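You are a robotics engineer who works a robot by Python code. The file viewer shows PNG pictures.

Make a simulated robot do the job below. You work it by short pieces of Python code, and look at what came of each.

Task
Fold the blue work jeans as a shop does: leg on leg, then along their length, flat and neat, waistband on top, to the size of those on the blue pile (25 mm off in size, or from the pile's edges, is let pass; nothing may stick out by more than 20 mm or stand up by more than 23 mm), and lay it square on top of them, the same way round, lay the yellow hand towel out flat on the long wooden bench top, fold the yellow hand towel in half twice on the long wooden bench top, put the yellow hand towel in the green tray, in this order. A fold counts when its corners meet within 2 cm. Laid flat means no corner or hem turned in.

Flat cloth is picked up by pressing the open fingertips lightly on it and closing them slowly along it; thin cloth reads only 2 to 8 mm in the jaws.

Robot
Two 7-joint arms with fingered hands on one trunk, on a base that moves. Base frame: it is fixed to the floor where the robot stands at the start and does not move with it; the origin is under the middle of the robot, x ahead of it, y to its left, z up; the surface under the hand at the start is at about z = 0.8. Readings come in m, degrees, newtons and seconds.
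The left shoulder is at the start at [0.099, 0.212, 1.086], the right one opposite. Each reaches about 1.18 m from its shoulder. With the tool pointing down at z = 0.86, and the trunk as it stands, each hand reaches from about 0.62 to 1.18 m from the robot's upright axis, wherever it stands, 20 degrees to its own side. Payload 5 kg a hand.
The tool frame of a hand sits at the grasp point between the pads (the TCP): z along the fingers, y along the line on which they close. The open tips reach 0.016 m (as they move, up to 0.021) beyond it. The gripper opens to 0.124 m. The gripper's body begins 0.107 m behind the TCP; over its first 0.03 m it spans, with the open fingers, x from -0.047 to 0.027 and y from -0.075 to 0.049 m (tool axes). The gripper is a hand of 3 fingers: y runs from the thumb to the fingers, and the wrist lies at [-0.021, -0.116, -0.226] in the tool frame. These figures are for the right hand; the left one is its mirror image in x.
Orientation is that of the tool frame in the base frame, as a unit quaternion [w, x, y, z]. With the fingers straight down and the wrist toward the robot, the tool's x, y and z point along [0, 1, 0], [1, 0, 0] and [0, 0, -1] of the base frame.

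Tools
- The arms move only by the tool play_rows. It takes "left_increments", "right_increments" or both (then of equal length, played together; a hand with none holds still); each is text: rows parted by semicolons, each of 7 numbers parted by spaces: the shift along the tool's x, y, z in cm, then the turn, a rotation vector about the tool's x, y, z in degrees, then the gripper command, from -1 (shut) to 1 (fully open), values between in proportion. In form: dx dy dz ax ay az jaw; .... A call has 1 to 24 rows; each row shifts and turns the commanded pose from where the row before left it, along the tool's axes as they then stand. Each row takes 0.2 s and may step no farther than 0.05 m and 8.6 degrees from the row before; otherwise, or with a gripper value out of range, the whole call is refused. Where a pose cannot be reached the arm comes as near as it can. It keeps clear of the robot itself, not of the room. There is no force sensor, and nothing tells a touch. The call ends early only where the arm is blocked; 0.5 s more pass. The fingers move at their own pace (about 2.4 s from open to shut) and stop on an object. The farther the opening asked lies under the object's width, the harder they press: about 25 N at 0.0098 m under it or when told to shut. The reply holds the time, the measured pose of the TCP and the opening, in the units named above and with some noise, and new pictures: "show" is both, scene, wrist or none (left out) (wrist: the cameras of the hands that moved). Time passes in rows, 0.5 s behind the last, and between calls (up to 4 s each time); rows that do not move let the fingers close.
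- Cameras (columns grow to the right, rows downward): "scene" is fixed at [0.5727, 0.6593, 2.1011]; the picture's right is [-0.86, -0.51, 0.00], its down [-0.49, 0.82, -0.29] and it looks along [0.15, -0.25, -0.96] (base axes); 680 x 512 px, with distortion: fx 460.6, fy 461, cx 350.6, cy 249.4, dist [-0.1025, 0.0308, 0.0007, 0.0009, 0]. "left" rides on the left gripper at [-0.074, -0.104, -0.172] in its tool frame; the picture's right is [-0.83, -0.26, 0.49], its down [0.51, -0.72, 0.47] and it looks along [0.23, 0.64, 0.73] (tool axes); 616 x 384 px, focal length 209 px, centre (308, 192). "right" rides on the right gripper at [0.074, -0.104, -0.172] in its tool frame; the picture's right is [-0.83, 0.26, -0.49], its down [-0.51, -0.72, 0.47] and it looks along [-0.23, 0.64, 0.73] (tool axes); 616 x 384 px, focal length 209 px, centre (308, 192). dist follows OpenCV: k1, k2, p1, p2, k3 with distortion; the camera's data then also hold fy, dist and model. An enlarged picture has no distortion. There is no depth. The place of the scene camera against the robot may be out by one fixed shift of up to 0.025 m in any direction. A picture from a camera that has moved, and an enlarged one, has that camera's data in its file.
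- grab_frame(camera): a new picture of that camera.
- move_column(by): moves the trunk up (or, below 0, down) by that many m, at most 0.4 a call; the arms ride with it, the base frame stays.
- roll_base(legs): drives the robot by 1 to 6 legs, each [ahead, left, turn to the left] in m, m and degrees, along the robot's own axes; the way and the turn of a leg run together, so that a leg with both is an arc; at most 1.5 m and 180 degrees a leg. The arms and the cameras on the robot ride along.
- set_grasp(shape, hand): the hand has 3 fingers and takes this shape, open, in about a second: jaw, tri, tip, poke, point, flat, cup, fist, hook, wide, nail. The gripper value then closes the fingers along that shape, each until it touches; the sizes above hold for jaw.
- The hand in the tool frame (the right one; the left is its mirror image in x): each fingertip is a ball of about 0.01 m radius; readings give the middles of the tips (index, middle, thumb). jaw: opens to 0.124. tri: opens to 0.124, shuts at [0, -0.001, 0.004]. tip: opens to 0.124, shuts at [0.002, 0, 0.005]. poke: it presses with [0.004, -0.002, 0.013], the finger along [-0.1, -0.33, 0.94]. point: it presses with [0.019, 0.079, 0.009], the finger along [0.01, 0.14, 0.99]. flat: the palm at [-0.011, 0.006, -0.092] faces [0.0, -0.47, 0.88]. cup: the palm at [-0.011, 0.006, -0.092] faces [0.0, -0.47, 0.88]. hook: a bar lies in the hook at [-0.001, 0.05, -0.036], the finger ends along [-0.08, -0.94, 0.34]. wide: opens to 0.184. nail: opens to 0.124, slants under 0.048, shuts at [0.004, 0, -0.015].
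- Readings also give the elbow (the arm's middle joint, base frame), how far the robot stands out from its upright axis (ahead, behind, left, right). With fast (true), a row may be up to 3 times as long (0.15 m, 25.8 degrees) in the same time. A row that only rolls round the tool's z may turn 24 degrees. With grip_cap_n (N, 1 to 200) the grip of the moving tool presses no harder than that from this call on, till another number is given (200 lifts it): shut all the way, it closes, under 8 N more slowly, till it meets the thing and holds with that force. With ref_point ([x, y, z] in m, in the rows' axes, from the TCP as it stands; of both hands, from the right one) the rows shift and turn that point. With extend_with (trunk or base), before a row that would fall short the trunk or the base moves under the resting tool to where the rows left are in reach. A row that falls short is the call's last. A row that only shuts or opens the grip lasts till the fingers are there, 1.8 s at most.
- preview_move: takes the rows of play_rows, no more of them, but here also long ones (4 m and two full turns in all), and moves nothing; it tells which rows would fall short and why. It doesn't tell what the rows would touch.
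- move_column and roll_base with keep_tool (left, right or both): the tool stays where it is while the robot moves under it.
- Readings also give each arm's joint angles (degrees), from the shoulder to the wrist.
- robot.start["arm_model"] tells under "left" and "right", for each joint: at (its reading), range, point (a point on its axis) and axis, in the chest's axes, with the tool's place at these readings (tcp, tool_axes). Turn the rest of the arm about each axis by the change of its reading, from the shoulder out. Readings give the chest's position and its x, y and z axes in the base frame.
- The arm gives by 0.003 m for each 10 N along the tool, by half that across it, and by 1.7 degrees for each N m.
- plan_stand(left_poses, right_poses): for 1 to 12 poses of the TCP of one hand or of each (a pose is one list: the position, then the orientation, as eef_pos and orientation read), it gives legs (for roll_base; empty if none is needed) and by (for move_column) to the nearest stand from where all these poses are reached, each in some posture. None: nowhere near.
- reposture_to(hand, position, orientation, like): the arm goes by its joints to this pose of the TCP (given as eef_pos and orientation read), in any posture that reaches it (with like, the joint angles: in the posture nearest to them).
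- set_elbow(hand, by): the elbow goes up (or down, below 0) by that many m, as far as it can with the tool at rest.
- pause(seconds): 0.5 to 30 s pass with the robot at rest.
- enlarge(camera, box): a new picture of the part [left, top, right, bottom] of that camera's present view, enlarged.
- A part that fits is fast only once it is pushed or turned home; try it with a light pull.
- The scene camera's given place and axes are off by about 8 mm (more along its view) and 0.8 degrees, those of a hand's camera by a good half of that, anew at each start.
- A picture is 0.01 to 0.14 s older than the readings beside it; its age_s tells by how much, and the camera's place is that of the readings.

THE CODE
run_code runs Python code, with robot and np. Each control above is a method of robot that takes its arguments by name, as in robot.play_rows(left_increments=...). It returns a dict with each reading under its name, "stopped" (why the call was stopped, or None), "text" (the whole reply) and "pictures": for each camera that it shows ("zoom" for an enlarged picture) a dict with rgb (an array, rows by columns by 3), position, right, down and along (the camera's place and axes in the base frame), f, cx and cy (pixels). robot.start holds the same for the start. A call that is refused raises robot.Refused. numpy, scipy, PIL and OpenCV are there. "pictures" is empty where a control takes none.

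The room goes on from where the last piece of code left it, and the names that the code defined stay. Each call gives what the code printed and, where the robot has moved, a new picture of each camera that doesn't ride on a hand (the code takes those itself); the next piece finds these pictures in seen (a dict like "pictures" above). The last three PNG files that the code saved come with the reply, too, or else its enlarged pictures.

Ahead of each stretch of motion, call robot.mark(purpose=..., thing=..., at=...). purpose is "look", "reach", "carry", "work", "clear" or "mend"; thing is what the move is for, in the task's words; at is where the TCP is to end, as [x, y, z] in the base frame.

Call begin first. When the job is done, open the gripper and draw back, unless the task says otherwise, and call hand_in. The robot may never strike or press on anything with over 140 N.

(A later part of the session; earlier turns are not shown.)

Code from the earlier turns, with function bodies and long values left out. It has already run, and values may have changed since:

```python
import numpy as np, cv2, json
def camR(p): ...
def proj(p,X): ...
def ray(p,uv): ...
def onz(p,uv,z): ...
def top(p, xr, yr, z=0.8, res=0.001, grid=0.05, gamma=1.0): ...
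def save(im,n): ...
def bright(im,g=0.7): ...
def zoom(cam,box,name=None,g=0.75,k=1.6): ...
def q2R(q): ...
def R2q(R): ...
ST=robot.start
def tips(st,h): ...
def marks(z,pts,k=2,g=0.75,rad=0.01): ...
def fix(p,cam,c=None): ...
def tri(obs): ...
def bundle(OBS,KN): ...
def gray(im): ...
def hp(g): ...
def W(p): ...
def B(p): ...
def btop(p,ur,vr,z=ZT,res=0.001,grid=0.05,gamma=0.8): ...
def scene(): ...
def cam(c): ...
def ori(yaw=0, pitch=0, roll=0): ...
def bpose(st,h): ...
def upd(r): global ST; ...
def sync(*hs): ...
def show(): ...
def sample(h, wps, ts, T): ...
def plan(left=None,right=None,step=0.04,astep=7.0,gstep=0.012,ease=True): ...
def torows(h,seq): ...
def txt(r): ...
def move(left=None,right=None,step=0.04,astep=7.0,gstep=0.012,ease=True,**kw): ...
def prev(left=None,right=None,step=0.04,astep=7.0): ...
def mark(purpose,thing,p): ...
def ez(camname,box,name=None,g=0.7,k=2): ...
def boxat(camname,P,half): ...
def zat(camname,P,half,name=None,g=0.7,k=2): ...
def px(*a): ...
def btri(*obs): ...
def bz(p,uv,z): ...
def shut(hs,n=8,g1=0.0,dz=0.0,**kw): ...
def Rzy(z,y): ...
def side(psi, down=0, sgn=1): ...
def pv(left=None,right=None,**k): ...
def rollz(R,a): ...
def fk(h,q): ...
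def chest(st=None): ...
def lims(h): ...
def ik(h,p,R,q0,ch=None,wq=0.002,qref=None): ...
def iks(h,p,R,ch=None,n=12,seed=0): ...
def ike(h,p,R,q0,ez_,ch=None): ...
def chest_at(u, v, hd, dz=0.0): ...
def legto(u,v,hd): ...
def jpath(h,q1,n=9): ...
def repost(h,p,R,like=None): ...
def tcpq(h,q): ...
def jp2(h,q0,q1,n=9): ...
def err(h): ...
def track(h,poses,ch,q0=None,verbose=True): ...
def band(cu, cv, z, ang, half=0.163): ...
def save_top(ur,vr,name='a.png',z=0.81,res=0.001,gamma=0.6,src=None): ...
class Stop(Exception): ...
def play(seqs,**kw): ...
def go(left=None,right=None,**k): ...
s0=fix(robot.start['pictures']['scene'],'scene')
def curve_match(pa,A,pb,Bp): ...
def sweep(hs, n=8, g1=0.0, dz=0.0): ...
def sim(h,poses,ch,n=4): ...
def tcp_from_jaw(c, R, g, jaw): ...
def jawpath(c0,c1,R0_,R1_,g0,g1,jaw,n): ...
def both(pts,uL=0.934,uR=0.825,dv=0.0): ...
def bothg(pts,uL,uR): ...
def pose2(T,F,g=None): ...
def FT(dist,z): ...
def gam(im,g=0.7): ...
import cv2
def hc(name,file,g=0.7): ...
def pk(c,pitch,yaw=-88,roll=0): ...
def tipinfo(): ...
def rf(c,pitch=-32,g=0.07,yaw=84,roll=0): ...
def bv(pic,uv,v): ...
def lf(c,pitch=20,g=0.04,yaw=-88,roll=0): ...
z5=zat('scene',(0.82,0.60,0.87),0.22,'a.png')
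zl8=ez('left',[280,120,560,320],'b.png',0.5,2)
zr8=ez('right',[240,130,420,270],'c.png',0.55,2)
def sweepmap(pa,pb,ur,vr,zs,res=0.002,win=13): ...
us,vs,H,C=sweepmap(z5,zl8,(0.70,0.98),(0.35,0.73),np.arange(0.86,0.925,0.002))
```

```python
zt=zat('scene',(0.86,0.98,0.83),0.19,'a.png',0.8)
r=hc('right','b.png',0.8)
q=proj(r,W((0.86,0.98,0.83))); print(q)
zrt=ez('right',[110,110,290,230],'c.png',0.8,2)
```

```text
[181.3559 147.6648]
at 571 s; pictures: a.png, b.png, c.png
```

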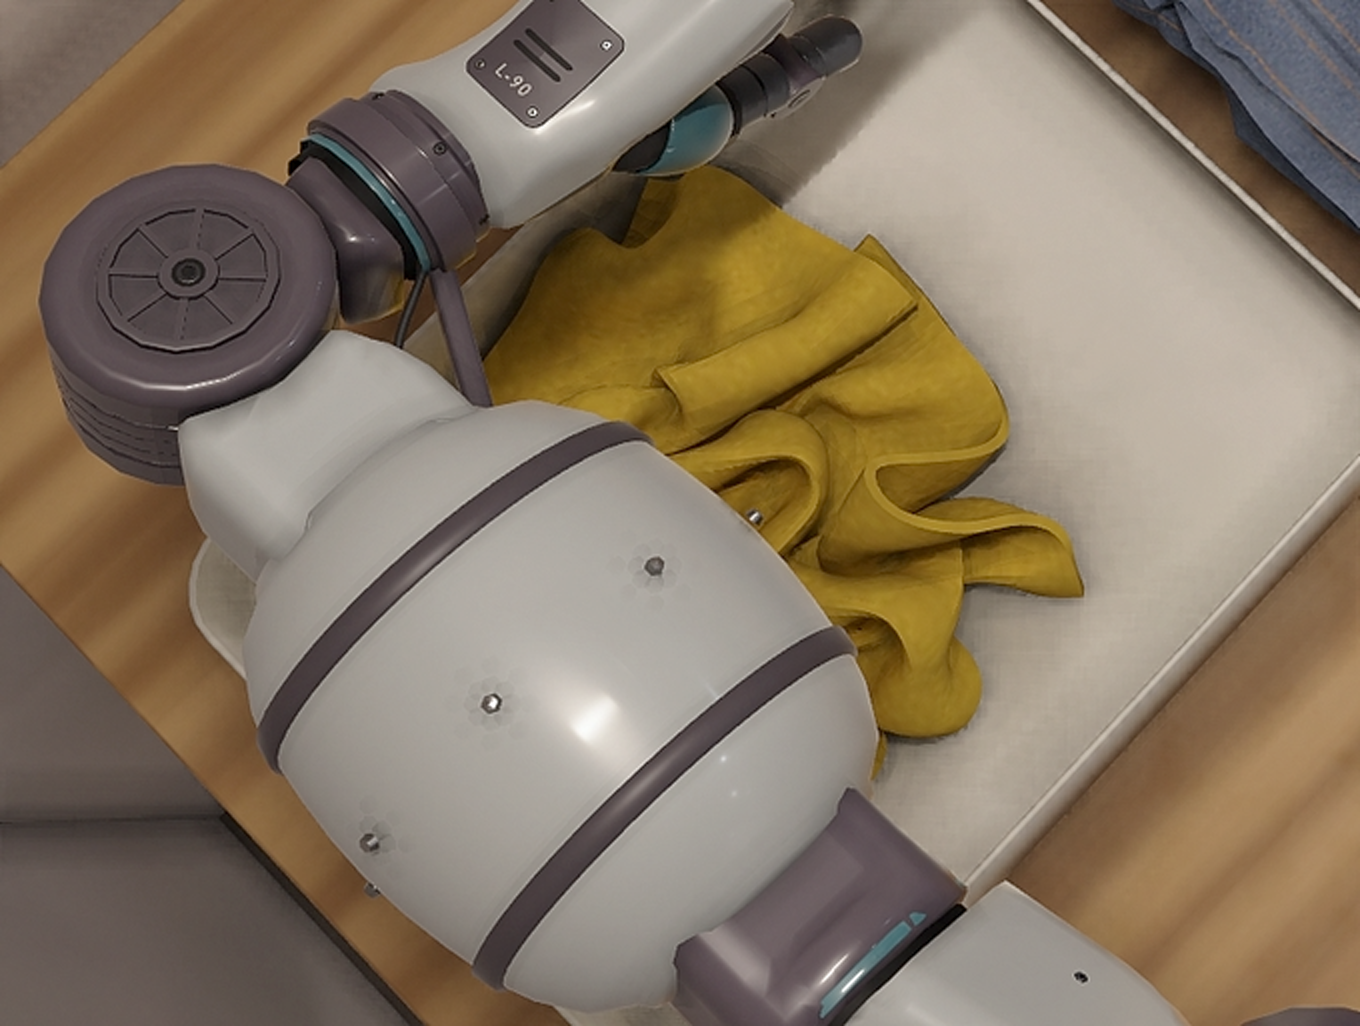

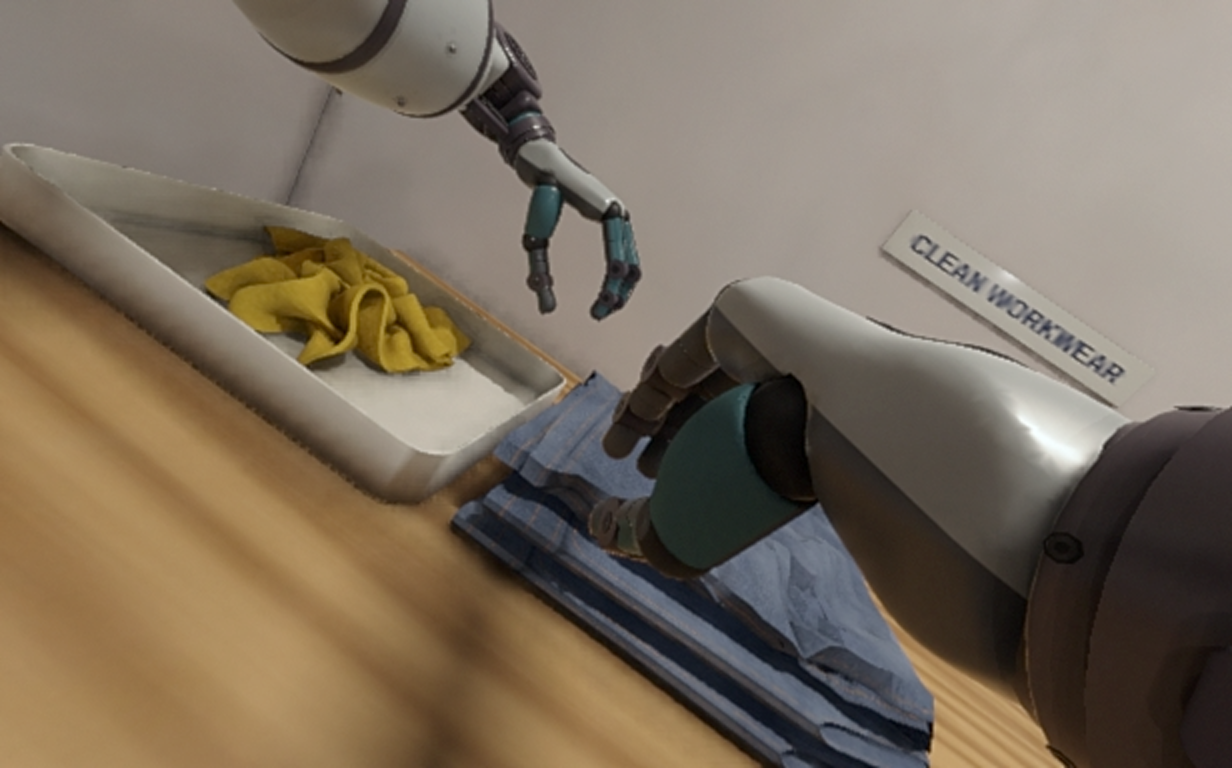

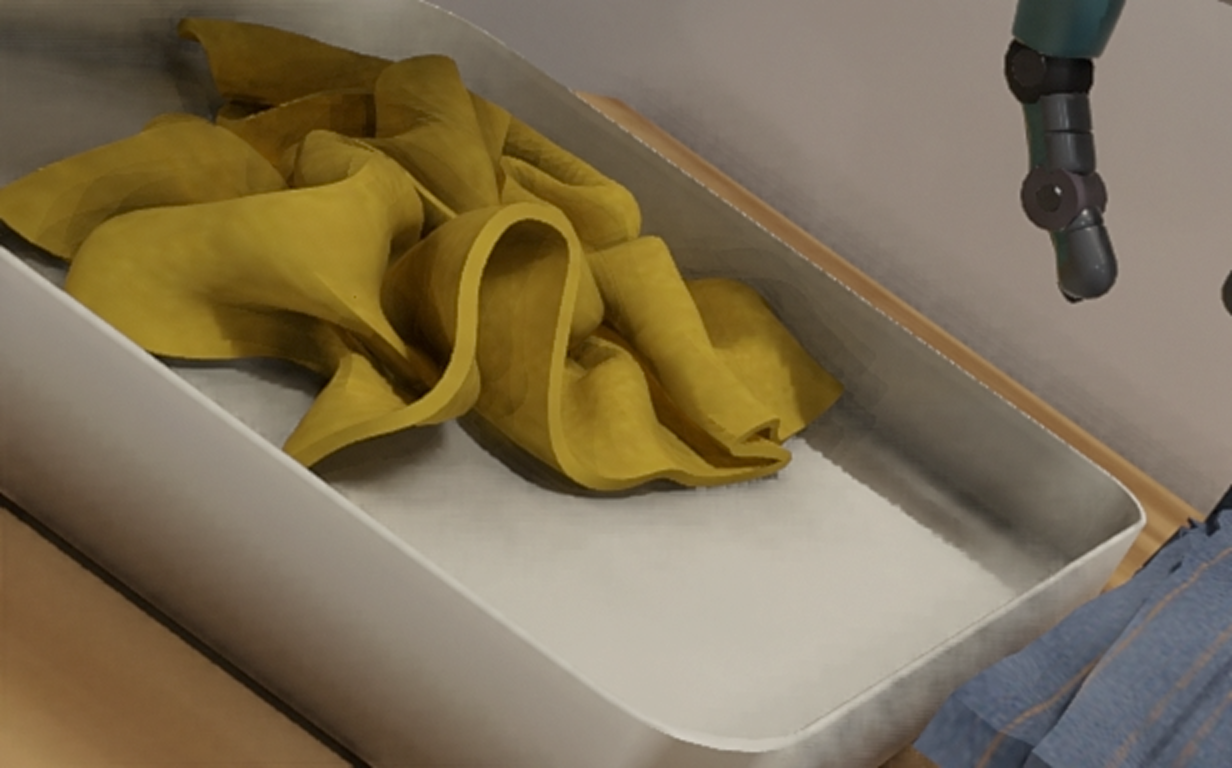

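```python
pairs=[('A',(1083,596),(295,460)),('wave',(1055,520),(430,412)),('w2',(935,525),(465,350)),('arch',(868,470),(520,210)),('leg',(930,455),(562,350)),('floor',(1003,432),(590,485)),('fl2',(935,300),(690,480)),('pleat',(870,238),(790,458)),('pleat2',(916,300),(745,436)),('pleat3',(858,252),(778,422)),('B',(712,167),(842,385)),('bump',(652,180),(735,280)),('A2',(965,585),(350,355))]
P={}
for k,a,b in pairs:
    X,e=btri((zt,a),(zrt,b)); P[k]=X; print(k,X.round(3),e)
ks=['A','wave','w2','arch','leg','floor','fl2','pleat','pleat2','pleat3','B']
print(sum(np.linalg.norm(P[a]-P[b]) for a,b in zip(ks[:-1],ks[1:])))
save(btop(s0,(0.65,1.05),(0.72,1.18),z=0.82,res=0.0005,gamma=0.8),'a.png')
```

```text
A [0.728 0.906 0.813] [array([-0., -0.]), array([-0., -0.])]
wave [0.751 0.893 0.833] [array([-1.,  7.]), array([13.,  4.])]
w2 [0.787 0.923 0.831] [array([ 0., -3.]), array([-4., -2.])]
arch [0.804 0.927 0.871] [array([-4., 22.]), array([31., 12.])]
leg [0.804 0.906 0.84 ] [array([-1.,  2.]), array([3., 1.])]
floor [0.799 0.882 0.812] [array([ 2., -7.]), array([-10.,  -4.])]
fl2 [0.855 0.873 0.805] [array([-5., 16.]), array([20.,  8.])]
pleat [0.892 0.868 0.814] [array([-2.,  4.]), array([4., 2.])]
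pleat2 [0.856 0.87  0.827] [array([-1.,  2.]), array([2., 1.])]
pleat3 [0.887 0.875 0.825] [array([-3.,  7.]), array([8., 3.])]
B [0.957 0.89  0.823] [array([-3.,  6.]), array([6., 3.])]
bump [0.952 0.925 0.841] [array([-17.,  57.]), array([59., 24.])]
A2 [0.763 0.932 0.823] [array([-0., -0.]), array([-0., -0.])]
0.4343456257271471
at 571 s; pictures: a.png
```

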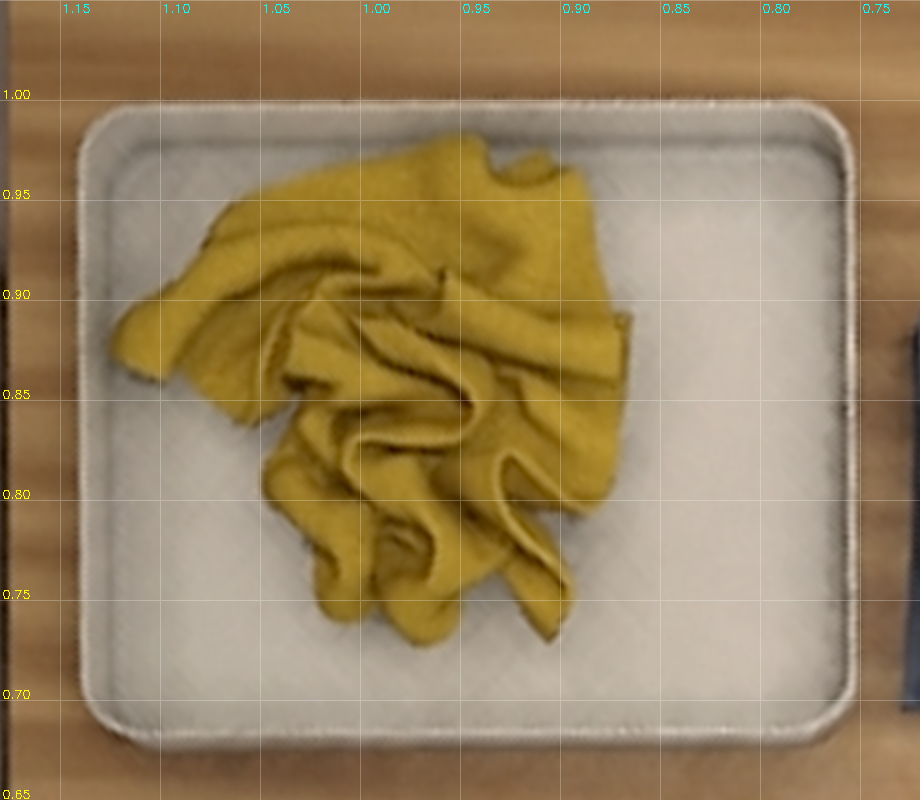

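```python
import io,contextlib
def simq(h,poses,ch):
    f=io.StringIO()
    with contextlib.redirect_stdout(f): r=sim(h,poses,ch)
    return f.getvalue(),r
LA=[(np.array([0.85,0.85,0.98]),ori(-45,15)),(np.array([0.76,0.90,0.93]),ori(15,10)),(np.array([0.745,0.908,0.825]),ori(20,10)),(np.array([0.72,0.90,1.1]),ori(20,10))]
RB=[(np.array([0.78,0.74,1.0]),ori(55,15)),(np.array([0.935,0.88,0.93]),ori(85,10)),(np.array([0.935,0.893,0.82]),ori(88,10)),(np.array([0.88,0.75,1.1]),ori(70,10))]
for st in [(0.0917,0.43,1.4),(0.11,0.43,12),(0.11,0.48,10),(0.11,0.40,20),(0.11,0.53,5),(0.11,0.46,20)]:
    print(st); ch=chest_at(*st)
    print(simq('left',LA,ch)[0]+simq('right',RB,ch)[0])
print(ST['stands out'] if 'stands out' in ST else [k for k in ST.keys()])
```

```text
(0.0917, 0.43, 1.4)
   l [0.85 0.85 0.98] [ 144.   73. -120.   96.  130.  -37.  -45.] e 0.000 m 26 elb [0.32 1.09 1.23] wr [0.74 0.99 1.17]
   l [0.76 0.9  0.93] [ 168.   81. -147.  123.   44.  -54.   72.] e 0.000 m 0 elb [0.24 1.11 1.23] wr [0.61 0.88 1.13]
   l [0.74 0.91 0.82] [ 153.   78. -147.  122.   28.  -53.   90.] e 0.002 m 0 elb [0.27 1.11 1.22] wr [0.59 0.88 1.03]
   l [0.72 0.9  1.1 ] [ 170.   85. -124.  127.   61.  -76.   61.] e 0.002 m 0 elb [0.21 1.12 1.22] wr [0.57 0.87 1.3 ]
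   r [0.78 0.74 1.  ] [128.  14. -96. 101.  57. -44.  52.] e 0.000 m 37 elb [0.65 0.15 1.23] wr [0.7  0.59 1.19]
   r [0.94 0.88 0.93] [113. -23. -69.  21. 100. -58. -51.] e 0.002 m 0 elb [0.6  0.45 1.13] wr [0.94 0.73 1.13]
   r [0.94 0.89 0.82] [109. -23. -89.  19. 122. -48. -62.] e 0.166 m 0 elb [0.59 0.45 1.09] wr [0.93 0.73 1.02]
   r [0.88 0.75 1.1 ] [127.   7. -83.  74.  94. -52.  -2.] e 0.000 m 30 elb [0.66 0.21 1.23] wr [0.85 0.6  1.3 ]

(0.11, 0.43, 12)
   l [0.85 0.85 0.98] [ 134.   60. -110.   93.  130.  -37.  -45.] e 0.000 m 33 elb [0.32 1.1  1.23] wr [0.74 0.99 1.17]
   l [0.76 0.9  0.93] [ 140.   69. -119.  121.   44.  -55.   73.] e 0.000 m 23 elb [0.25 1.12 1.23] wr [0.61 0.88 1.13]
   l [0.74 0.91 0.82] [ 140.   64. -133.  120.   29.  -52.   93.] e 0.000 m 13 elb [0.28 1.11 1.23] wr [0.59 0.88 1.03]
   l [0.72 0.9  1.1 ] [138.  73. -93. 125.  61. -75.  63.] e 0.000 m 19 elb [0.22 1.13 1.23] wr [0.57 0.87 1.3 ]
   r [0.78 0.74 1.  ] [128.  27. -97. 111.  52. -48.  59.] e 0.000 m 33 elb [0.7  0.15 1.23] wr [0.7  0.59 1.19]
   r [0.94 0.88 0.93] [ 129.   -0. -116.   51.  147.  -36.  -47.] e 0.000 m 17 elb [0.69 0.37 1.23] wr [0.94 0.73 1.13]
   r [0.94 0.89 0.82] [106.  -4. -77.  40. 102. -49. -46.] e 0.000 m 19 elb [0.67 0.4  1.06] wr [0.95 0.74 1.02]
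   r [0.88 0.75 1.1 ] [127.  23. -84.  86.  89. -52.   8.] e 0.000 m 42 elb [0.71 0.18 1.23] wr [0.85 0.6  1.3 ]

(0.11, 0.48, 10)
   l [0.85 0.85 0.98] [ 135.   61. -110.   98.  123.  -34.  -36.] e 0.000 m 35 elb [0.34 1.14 1.23] wr [0.74 0.99 1.17]
   l [0.76 0.9  0.93] [ 139.   68. -118.  125.   42.  -60.   79.] e 0.000 m 19 elb [0.28 1.16 1.23] wr [0.61 0.88 1.13]
   l [0.74 0.91 0.82] [ 139.   63. -133.  124.   27.  -58.   98.] e 0.000 m 14 elb [0.31 1.15 1.23] wr [0.59 0.88 1.03]
   l [0.72 0.9  1.1 ] [137.  71. -90. 129.  60. -80.  69.] e 0.000 m 15 elb [0.25 1.17 1.23] wr [0.57 0.87 1.3 ]
   r [0.78 0.74 1.  ] [129.  31. -97. 114.  53. -47.  56.] e 0.000 m 29 elb [0.68 0.15 1.23] wr [0.7  0.59 1.19]
   r [0.94 0.88 0.93] [ 129.    4. -113.   57.  141.  -36.  -45.] e 0.000 m 22 elb [0.7  0.37 1.23] wr [0.94 0.73 1.13]
   r [0.94 0.89 0.82] [105.   1. -78.  48. 100. -50. -44.] e 0.000 m 23 elb [0.68 0.39 1.05] wr [0.95 0.74 1.02]
   r [0.88 0.75 1.1 ] [127.  26. -84.  89.  91. -52.   5.] e 0.000 m 42 elb [0.69 0.19 1.23] wr [0.85 0.6  1.3 ]

(0.11, 0.4, 20)
   l [0.85 0.85 0.98] [ 131.   49. -107.   85.  136.  -40.  -51.] e 0.000 m 27 elb [0.31 1.06 1.23] wr [0.74 0.99 1.17]
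   l [0.76 0.9  0.93] [ 135.   60. -113.  115.   47.  -51.   69.] e 0.000 m 29 elb [0.23 1.09 1.23] wr [0.61 0.88 1.13]
   l [0.74 0.91 0.82] [ 135.   55. -128.  114.   31.  -48.   90.] e 0.000 m 19 elb [0.26 1.08 1.23] wr [0.59 0.88 1.03]
   l [0.72 0.9  1.1 ] [133.  64. -88. 119.  61. -72.  59.] e 0.000 m 24 elb [0.2  1.1  1.23] wr [0.57 0.87 1.3 ]
   r [0.78 0.74 1.  ] [129.  34. -98. 113.  50. -51.  62.] e 0.000 m 31 elb [0.73 0.15 1.23] wr [0.7  0.59 1.19]
   r [0.94 0.88 0.93] [ 129.    8. -115.   56.  139.  -34.  -40.] e 0.000 m 24 elb [0.72 0.36 1.23] wr [0.94 0.73 1.13]
   r [0.94 0.89 0.82] [106.   6. -78.  46. 100. -47. -40.] e 0.000 m 28 elb [0.7  0.38 1.06] wr [0.95 0.74 1.02]
   r [0.88 0.75 1.1 ] [127.  30. -84.  89.  87. -53.  12.] e 0.000 m 42 elb [0.73 0.18 1.23] wr [0.85 0.6  1.3 ]

(0.11, 0.53, 5)
   l [0.85 0.85 0.98] [ 137.   66. -112.  105.  114.  -32.  -25.] e 0.000 m 32 elb [0.36 1.19 1.23] wr [0.74 0.99 1.17]
   l [0.76 0.9  0.93] [ 142.   70. -120.  130.   40.  -65.   84.] e 0.000 m 14 elb [0.32 1.2  1.23] wr [0.61 0.88 1.13]
   l [0.74 0.91 0.82] [ 140.   65. -135.  128.   26.  -64.  103.] e 0.000 m 11 elb [0.35 1.19 1.23] wr [0.59 0.88 1.03]
   l [0.72 0.9  1.1 ] [138.  73. -90. 133.  59. -85.  74.] e 0.000 m 10 elb [0.29 1.21 1.23] wr [0.57 0.87 1.3 ]
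   r [0.78 0.74 1.  ] [129.  31. -97. 115.  56. -44.  52.] e 0.000 m 29 elb [0.65 0.15 1.23] wr [0.7  0.59 1.19]
   r [0.94 0.88 0.93] [ 129.    3. -112.   59.  142.  -37.  -48.] e 0.000 m 21 elb [0.68 0.38 1.23] wr [0.94 0.73 1.13]
   r [0.94 0.89 0.82] [105.   0. -80.  50. 103. -50. -46.] e 0.000 m 23 elb [0.67 0.4  1.05] wr [0.95 0.74 1.02]
   r [0.88 0.75 1.1 ] [127.  25. -84.  89.  95. -52.   1.] e 0.000 m 42 elb [0.67 0.2  1.23] wr [0.85 0.6  1.3 ]

(0.11, 0.46, 20)
   l [0.85 0.85 0.98] [ 131.   47. -106.   91.  129.  -36.  -42.] e 0.000 m 35 elb [0.33 1.11 1.23] wr [0.74 0.99 1.17]
   l [0.76 0.9  0.93] [ 133.   56. -111.  119.   44.  -57.   76.] e 0.000 m 25 elb [0.26 1.14 1.23] wr [0.61 0.88 1.13]
   l [0.74 0.91 0.82] [ 134.   51. -126.  118.   30.  -54.   95.] e 0.000 m 20 elb [0.29 1.13 1.23] wr [0.59 0.88 1.03]
   l [0.72 0.9  1.1 ] [131.  59. -85. 123.  59. -78.  66.] e 0.000 m 21 elb [0.23 1.15 1.23] wr [0.57 0.87 1.3 ]
   r [0.78 0.74 1.  ] [130.  41. -99. 118.  50. -50.  60.] e 0.000 m 25 elb [0.72 0.15 1.23] wr [0.7  0.59 1.19]
   r [0.94 0.88 0.93] [ 129.   17. -112.   65.  132.  -33.  -36.] e 0.000 m 32 elb [0.73 0.35 1.23] wr [0.94 0.73 1.13]
   r [0.94 0.89 0.82] [104.  14. -78.  58.  98. -47. -37.] e 0.000 m 37 elb [0.71 0.37 1.05] wr [0.95 0.74 1.02]
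   r [0.88 0.75 1.1 ] [128.  37. -85.  95.  89. -52.  10.] e 0.000 m 42 elb [0.72 0.18 1.23] wr [0.85 0.6  1.3 ]

[0.9, 0.278, 0.656, 0.347]
at 571 s; pictures: none, as the robot has not moved
```

```python
def bu(pic,uv,u):
    a=bz(pic,uv,0.8); b=bz(pic,uv,0.9); t=(u-a[0])/(b[0]-a[0]); return a+(b-a)*t
print(bu(r,(290,200),1.19),bu(r,(335,95),1.19))
sc=scene()
for uv in [(417,405),(435,378),(455,348),(472,328)]: print(B(onz(sc,np.array(uv,float),0.15)[0]).round(3))
print(B(onz(sc,np.array([0,390.]),0.0)[0]).round(3),B(onz(sc,np.array([110,391.]),0.0)[0]).round(3))
print(btri((zt,(224,815)),(r,(290,200))))
for st in [(0.09,0.38,20),(0.09,0.40,18)]:
    print(st); ch=chest_at(*st)
    print(simq('left',LA,ch)[0]+simq('right',RB,ch)[0])
```

```text
[1.19   1.4372 0.7513] [1.19   1.4309 0.9644]
[0.185 0.596 0.15 ]
[0.197 0.465 0.15 ]
[0.211 0.314 0.15 ]
[0.208 0.2   0.15 ]
[1.605 1.826 0.   ] [1.217 1.464 0.   ]
(array([0.9064, 1.1606, 0.8507]), [array([  1., -28.]), array([-10.,  -4.])])
(0.09, 0.38, 20)
   l [0.85 0.85 0.98] [ 131.   47. -108.   79.  140.  -42.  -56.] e 0.000 m 24 elb [0.31 1.03 1.23] wr [0.74 0.99 1.17]
   l [0.76 0.9  0.93] [ 134.   58. -113.  111.   49.  -49.   66.] e 0.000 m 33 elb [0.22 1.07 1.23] wr [0.61 0.88 1.13]
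   l [0.74 0.91 0.82] [ 135.   54. -127.  110.   33.  -45.   88.] e 0.000 m 19 elb [0.25 1.06 1.23] wr [0.59 0.88 1.03]
   l [0.72 0.9  1.1 ] [132.  63. -88. 115.  61. -70.  57.] e 0.000 m 29 elb [0.18 1.07 1.23] wr [0.57 0.87 1.3 ]
   r [0.78 0.74 1.  ] [129.  32. -98. 108.  51. -49.  60.] e 0.000 m 35 elb [0.71 0.15 1.23] wr [0.7  0.59 1.19]
   r [0.94 0.88 0.93] [ 129.    3. -121.   46.  152.  -37.  -49.] e 0.000 m 11 elb [0.68 0.38 1.23] wr [0.94 0.73 1.13]
   r [0.94 0.89 0.82] [106.  -1. -75.  33. 103. -49. -49.] e 0.000 m 22 elb [0.66 0.41 1.07] wr [0.95 0.74 1.02]
   r [0.88 0.75 1.1 ] [127.  27. -84.  84.  88. -52.   9.] e 0.000 m 42 elb [0.72 0.18 1.23] wr [0.85 0.6  1.3 ]

(0.09, 0.4, 18)
   l [0.85 0.85 0.98] [ 132.   50. -108.   83.  137.  -41.  -52.] e 0.000 m 26 elb [0.31 1.05 1.23] wr [0.74 0.99 1.17]
   l [0.76 0.9  0.93] [ 135.   60. -113.  113.   47.  -51.   69.] e 0.000 m 30 elb [0.23 1.09 1.23] wr [0.61 0.88 1.13]
   l [0.74 0.91 0.82] [ 135.   56. -128.  112.   32.  -48.   90.] e 0.000 m 18 elb [0.26 1.08 1.23] wr [0.59 0.88 1.03]
   l [0.72 0.9  1.1 ] [133.  64. -88. 117.  61. -72.  59.] e 0.000 m 26 elb [0.19 1.09 1.23] wr [0.57 0.87 1.3 ]
   r [0.78 0.74 1.  ] [129.  31. -98. 109.  52. -49.  59.] e 0.000 m 34 elb [0.7  0.15 1.23] wr [0.7  0.59 1.19]
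   r [0.94 0.88 0.93] [ 129.    3. -119.   48.  151.  -37.  -49.] e 0.000 m 13 elb [0.68 0.38 1.23] wr [0.94 0.73 1.13]
   r [0.94 0.89 0.82] [106.  -1. -76.  35. 103. -50. -48.] e 0.000 m 22 elb [0.66 0.41 1.06] wr [0.95 0.74 1.02]
   r [0.88 0.75 1.1 ] [127.  27. -84.  84.  89. -52.   8.] e 0.000 m 42 elb [0.71 0.18 1.23] wr [0.85 0.6  1.3 ]
at 571 s; pictures: none, as the robot has not moved
```

```python
zrj=ez('right',[340,230,500,384],'a.png',0.6,2)
zsj=zat('scene',(0.80,0.48,0.89),0.11,'b.png',0.6)
zlj=ez('left',[310,115,430,190],'c.png',0.5,2)
```

```text
at 571 s; pictures: a.png, b.png, c.png
```

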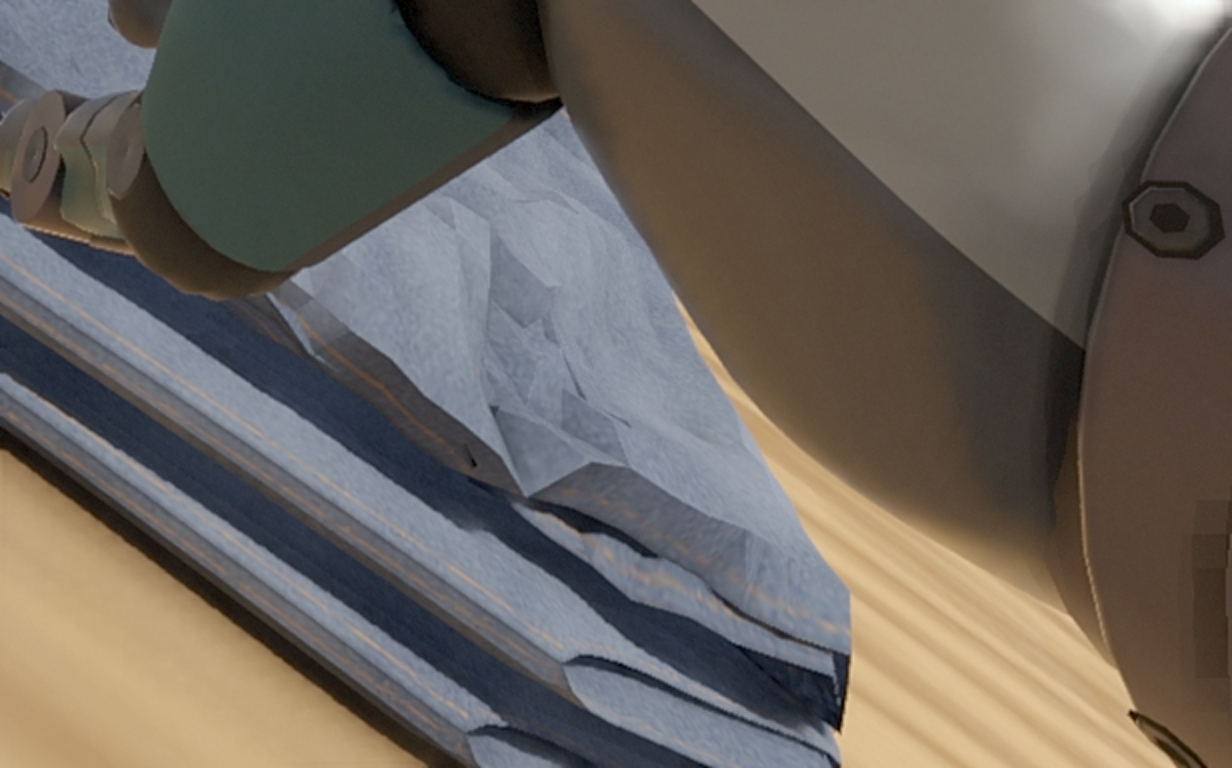

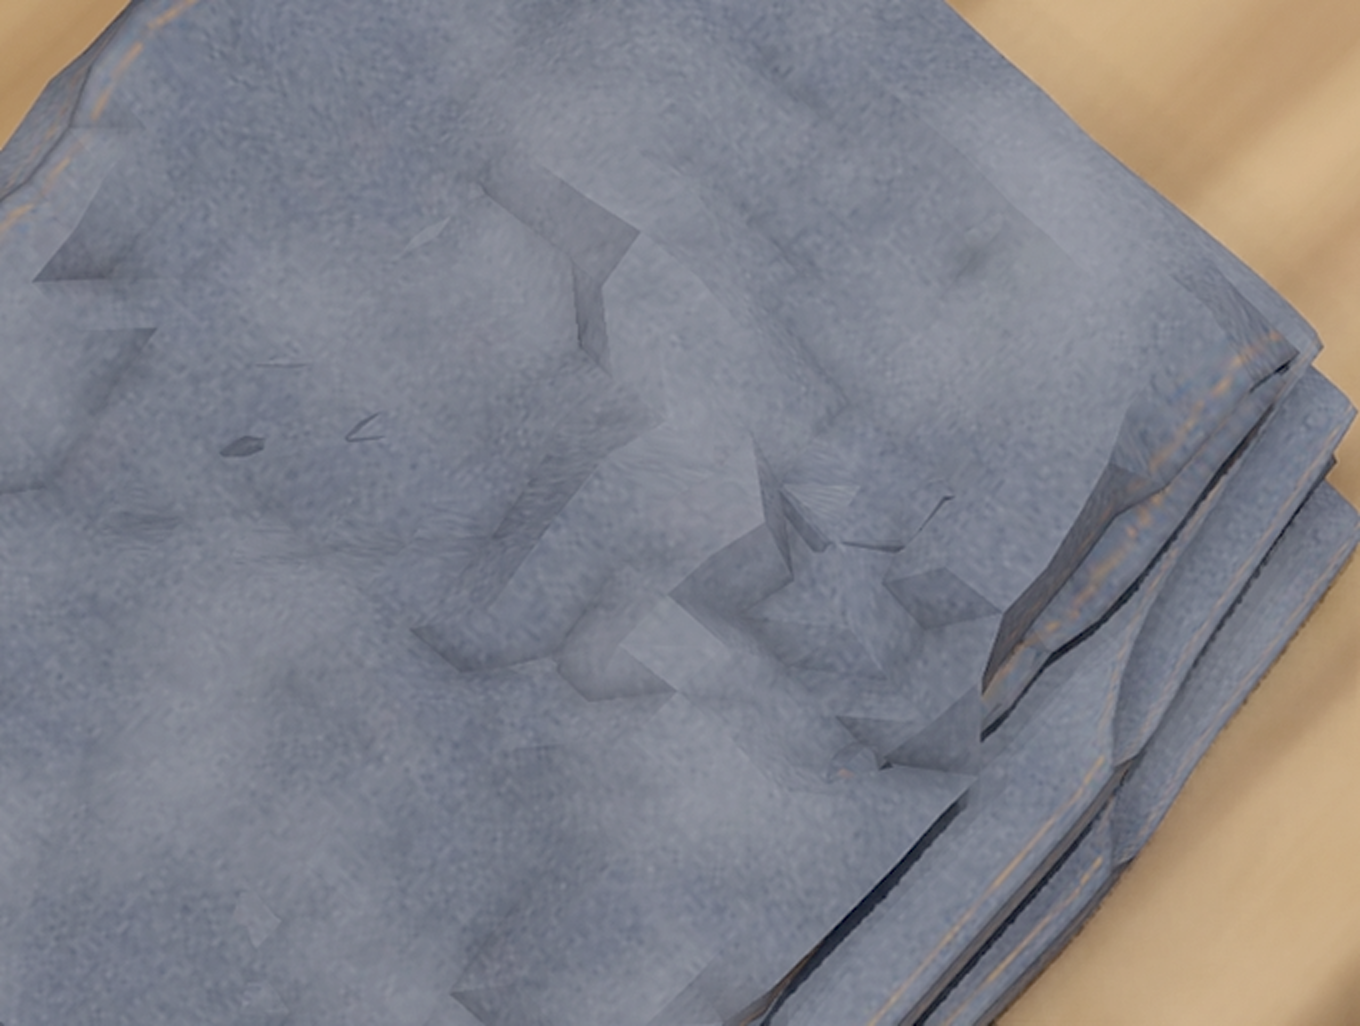

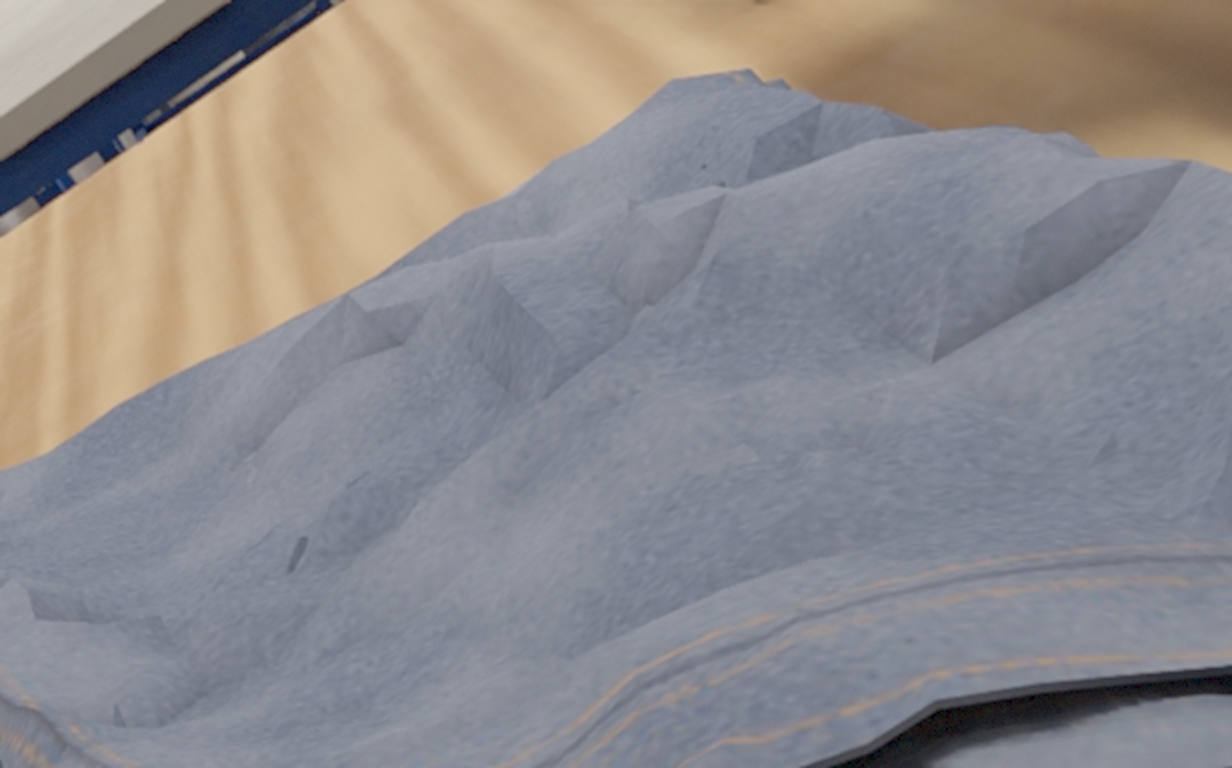

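```python
print(btri((zsj,(640,232)),(zlj,(348,295))))
print(btri((zsj,(662,424)),(zlj,(490,258))))
print(btri((zsj,(668,595)),(zlj,(632,203)),(zrj,(491,225))))
print(btri((zsj,(765,523)),(zrj,(545,287))))
print(btri((zsj,(668,595)),(zrj,(491,225))))
print(btri((zsj,(676,691)),(zlj,(724,190))))
print(btri((zsj,(240,447)),(zlj,(298,555))))
print(btri((zsj,(1001,613)),(zrj,(590,462))))
print(btri((zsj,(1323,346)),(zrj,(850,598))))
```

```text
(array([0.8459, 0.4423, 0.9069]), [array([4., 5.]), array([-6.,  2.])])
(array([0.814 , 0.4704, 0.9035]), [array([2., 2.]), array([-3.,  1.])])
(array([0.7863, 0.5007, 0.9038]), [array([-7., 12.]), array([-3., 11.]), array([13.,  2.])])
(array([0.7875, 0.473 , 0.8942]), [array([-16.,   4.]), array([9., 8.])])
(array([0.7895, 0.4994, 0.9004]), [array([-13.,   4.]), array([7., 6.])])
(array([0.7707, 0.5121, 0.9012]), [array([3., 5.]), array([-7.,  2.])])
(array([0.8818, 0.5318, 0.889 ]), [array([5., 5.]), array([-7.,  2.])])
(array([0.7435, 0.4516, 0.8732]), [array([-30.,   6.]), array([20., 21.])])
(array([0.7357, 0.3681, 0.8874]), [array([-69.,   4.]), array([55., 56.])])
at 571 s; pictures: none, as the robot has not moved
```

```python
mark('work','blue work jeans',(0.81,0.47,0.89))
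RP=ori(46,0)
def rp(u,v,z): return (np.array([u,v,z+0.004])-RP[:,1]*0.004,RP,0.004)
Rw=[rp(0.74,0.56,0.945),rp(0.779,0.506,0.925),rp(0.779,0.506,0.887),rp(0.785,0.50,0.922),rp(0.812,0.472,0.922),rp(0.814,0.470,0.888),rp(0.82,0.465,0.924),rp(0.844,0.444,0.924),rp(0.846,0.442,0.888),rp(0.846,0.45,0.95)]
Lw=[lf((0.86,0.72,0.945)),lf((0.822,0.697,0.925)),lf((0.822,0.696,0.887)),lf((0.83,0.697,0.922)),lf((0.88,0.712,0.924)),lf((0.886,0.713,0.905)),lf((0.886,0.713,0.882)),lf((0.886,0.714,0.915)),lf((0.88,0.73,0.94)),lf((0.87,0.76,0.96))]
print(pv(left=Lw[:5],right=Rw[:5],step=0.02))
track('right',[(p,R) for p,R,g in Rw[:3]+Rw[-2:]],chest())
```

```text
18 rows: every row is in reach
   right [0.74 0.56 0.95] [111.  30. -80. 116.  60. -71.  43.] e 0.000 m 27 elb [0.61 0.02 1.11]
   right [0.78 0.5  0.93] [108.  35. -78. 114.  62. -67.  35.] e 0.000 m 30 elb [ 0.59 -0.02  1.1 ]
   right [0.78 0.5  0.89] [105.  35. -78. 113.  58. -66.  35.] e 0.000 m 30 elb [ 0.58 -0.02  1.07]
   right [0.84 0.44 0.89] [103.  39. -75. 105.  65. -63.  22.] e 0.000 m 38 elb [ 0.56 -0.04  1.07]
   right [0.84 0.45 0.95] [108.  38. -73. 106.  68. -67.  22.] e 0.000 m 38 elb [ 0.58 -0.04  1.1 ]
at 571 s; pictures: scene
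```

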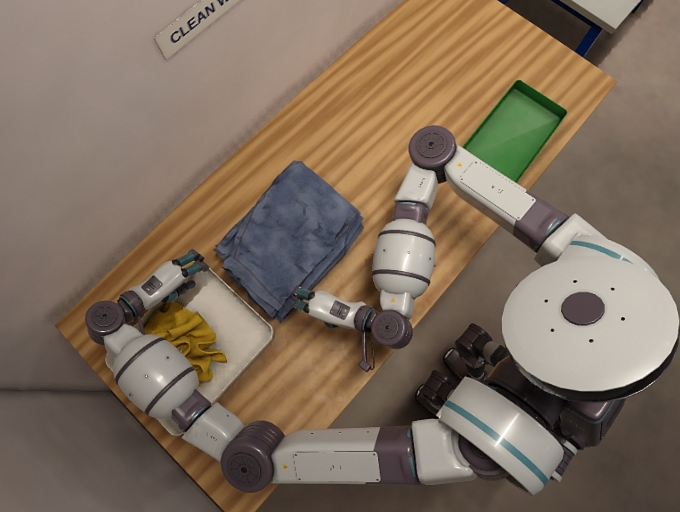

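```python
go(left=Lw[:3],right=Rw[:3],step=0.025); print(err('left').round(4),err('right').round(4))
go(left=[Lw[3],Lw[4],Lw[6]],right=Rw[3:6],step=0.025); print(err('left').round(4),err('right').round(4))
go(left=Lw[7:10],right=Rw[6:9],step=0.025); print(err('left').round(4),err('right').round(4))
mark('clear','blue work jeans',(0.80,0.46,0.98))
go(right=[rp(0.843,0.445,0.93),(np.array([0.76,0.46,1.0]),ori(55,8),0.02)],left=[lf((0.87,0.765,0.962)),lf((0.87,0.77,0.965))]); show()
z5=zat('scene',(0.82,0.60,0.87),0.22,'a.png')
zl8=ez('left',[260,130,540,330],'b.png',0.5,2)
r=hc('right','c.png',0.6)
```

```text
[-0.0005  0.0024  0.0022] [-0.002  -0.001  -0.0016]
[-0.0016  0.0003  0.0021] [0.0001 0.0003 0.002 ]
[ 0.0017 -0.0007 -0.0002] [-0.0016 -0.0028 -0.0003]
left p [0.8687 0.8011 0.9591] err [-0.3  1.2 -0.3] ang 0.3 open 0.04 q [96.3, 53.4, -53.3, 69.6, 126.2, -86.5, -76.4] elb [0.45 1.02 1.07]
right p [0.7584 0.4604 0.9987] err [-1.6  0.4 -1.3] ang 0.4 open 0.0187 q [123.5, 46.0, -89.3, 120.0, 72.9, -49.8, 27.6] elb [ 0.55 -0.09  1.19]
base [0.0917 0.4302] 1.4000000000000004 trunk [-0.374, 0.19] t 579.3 stopped None
at 579 s; pictures: scene, a.png, b.png, c.png
```

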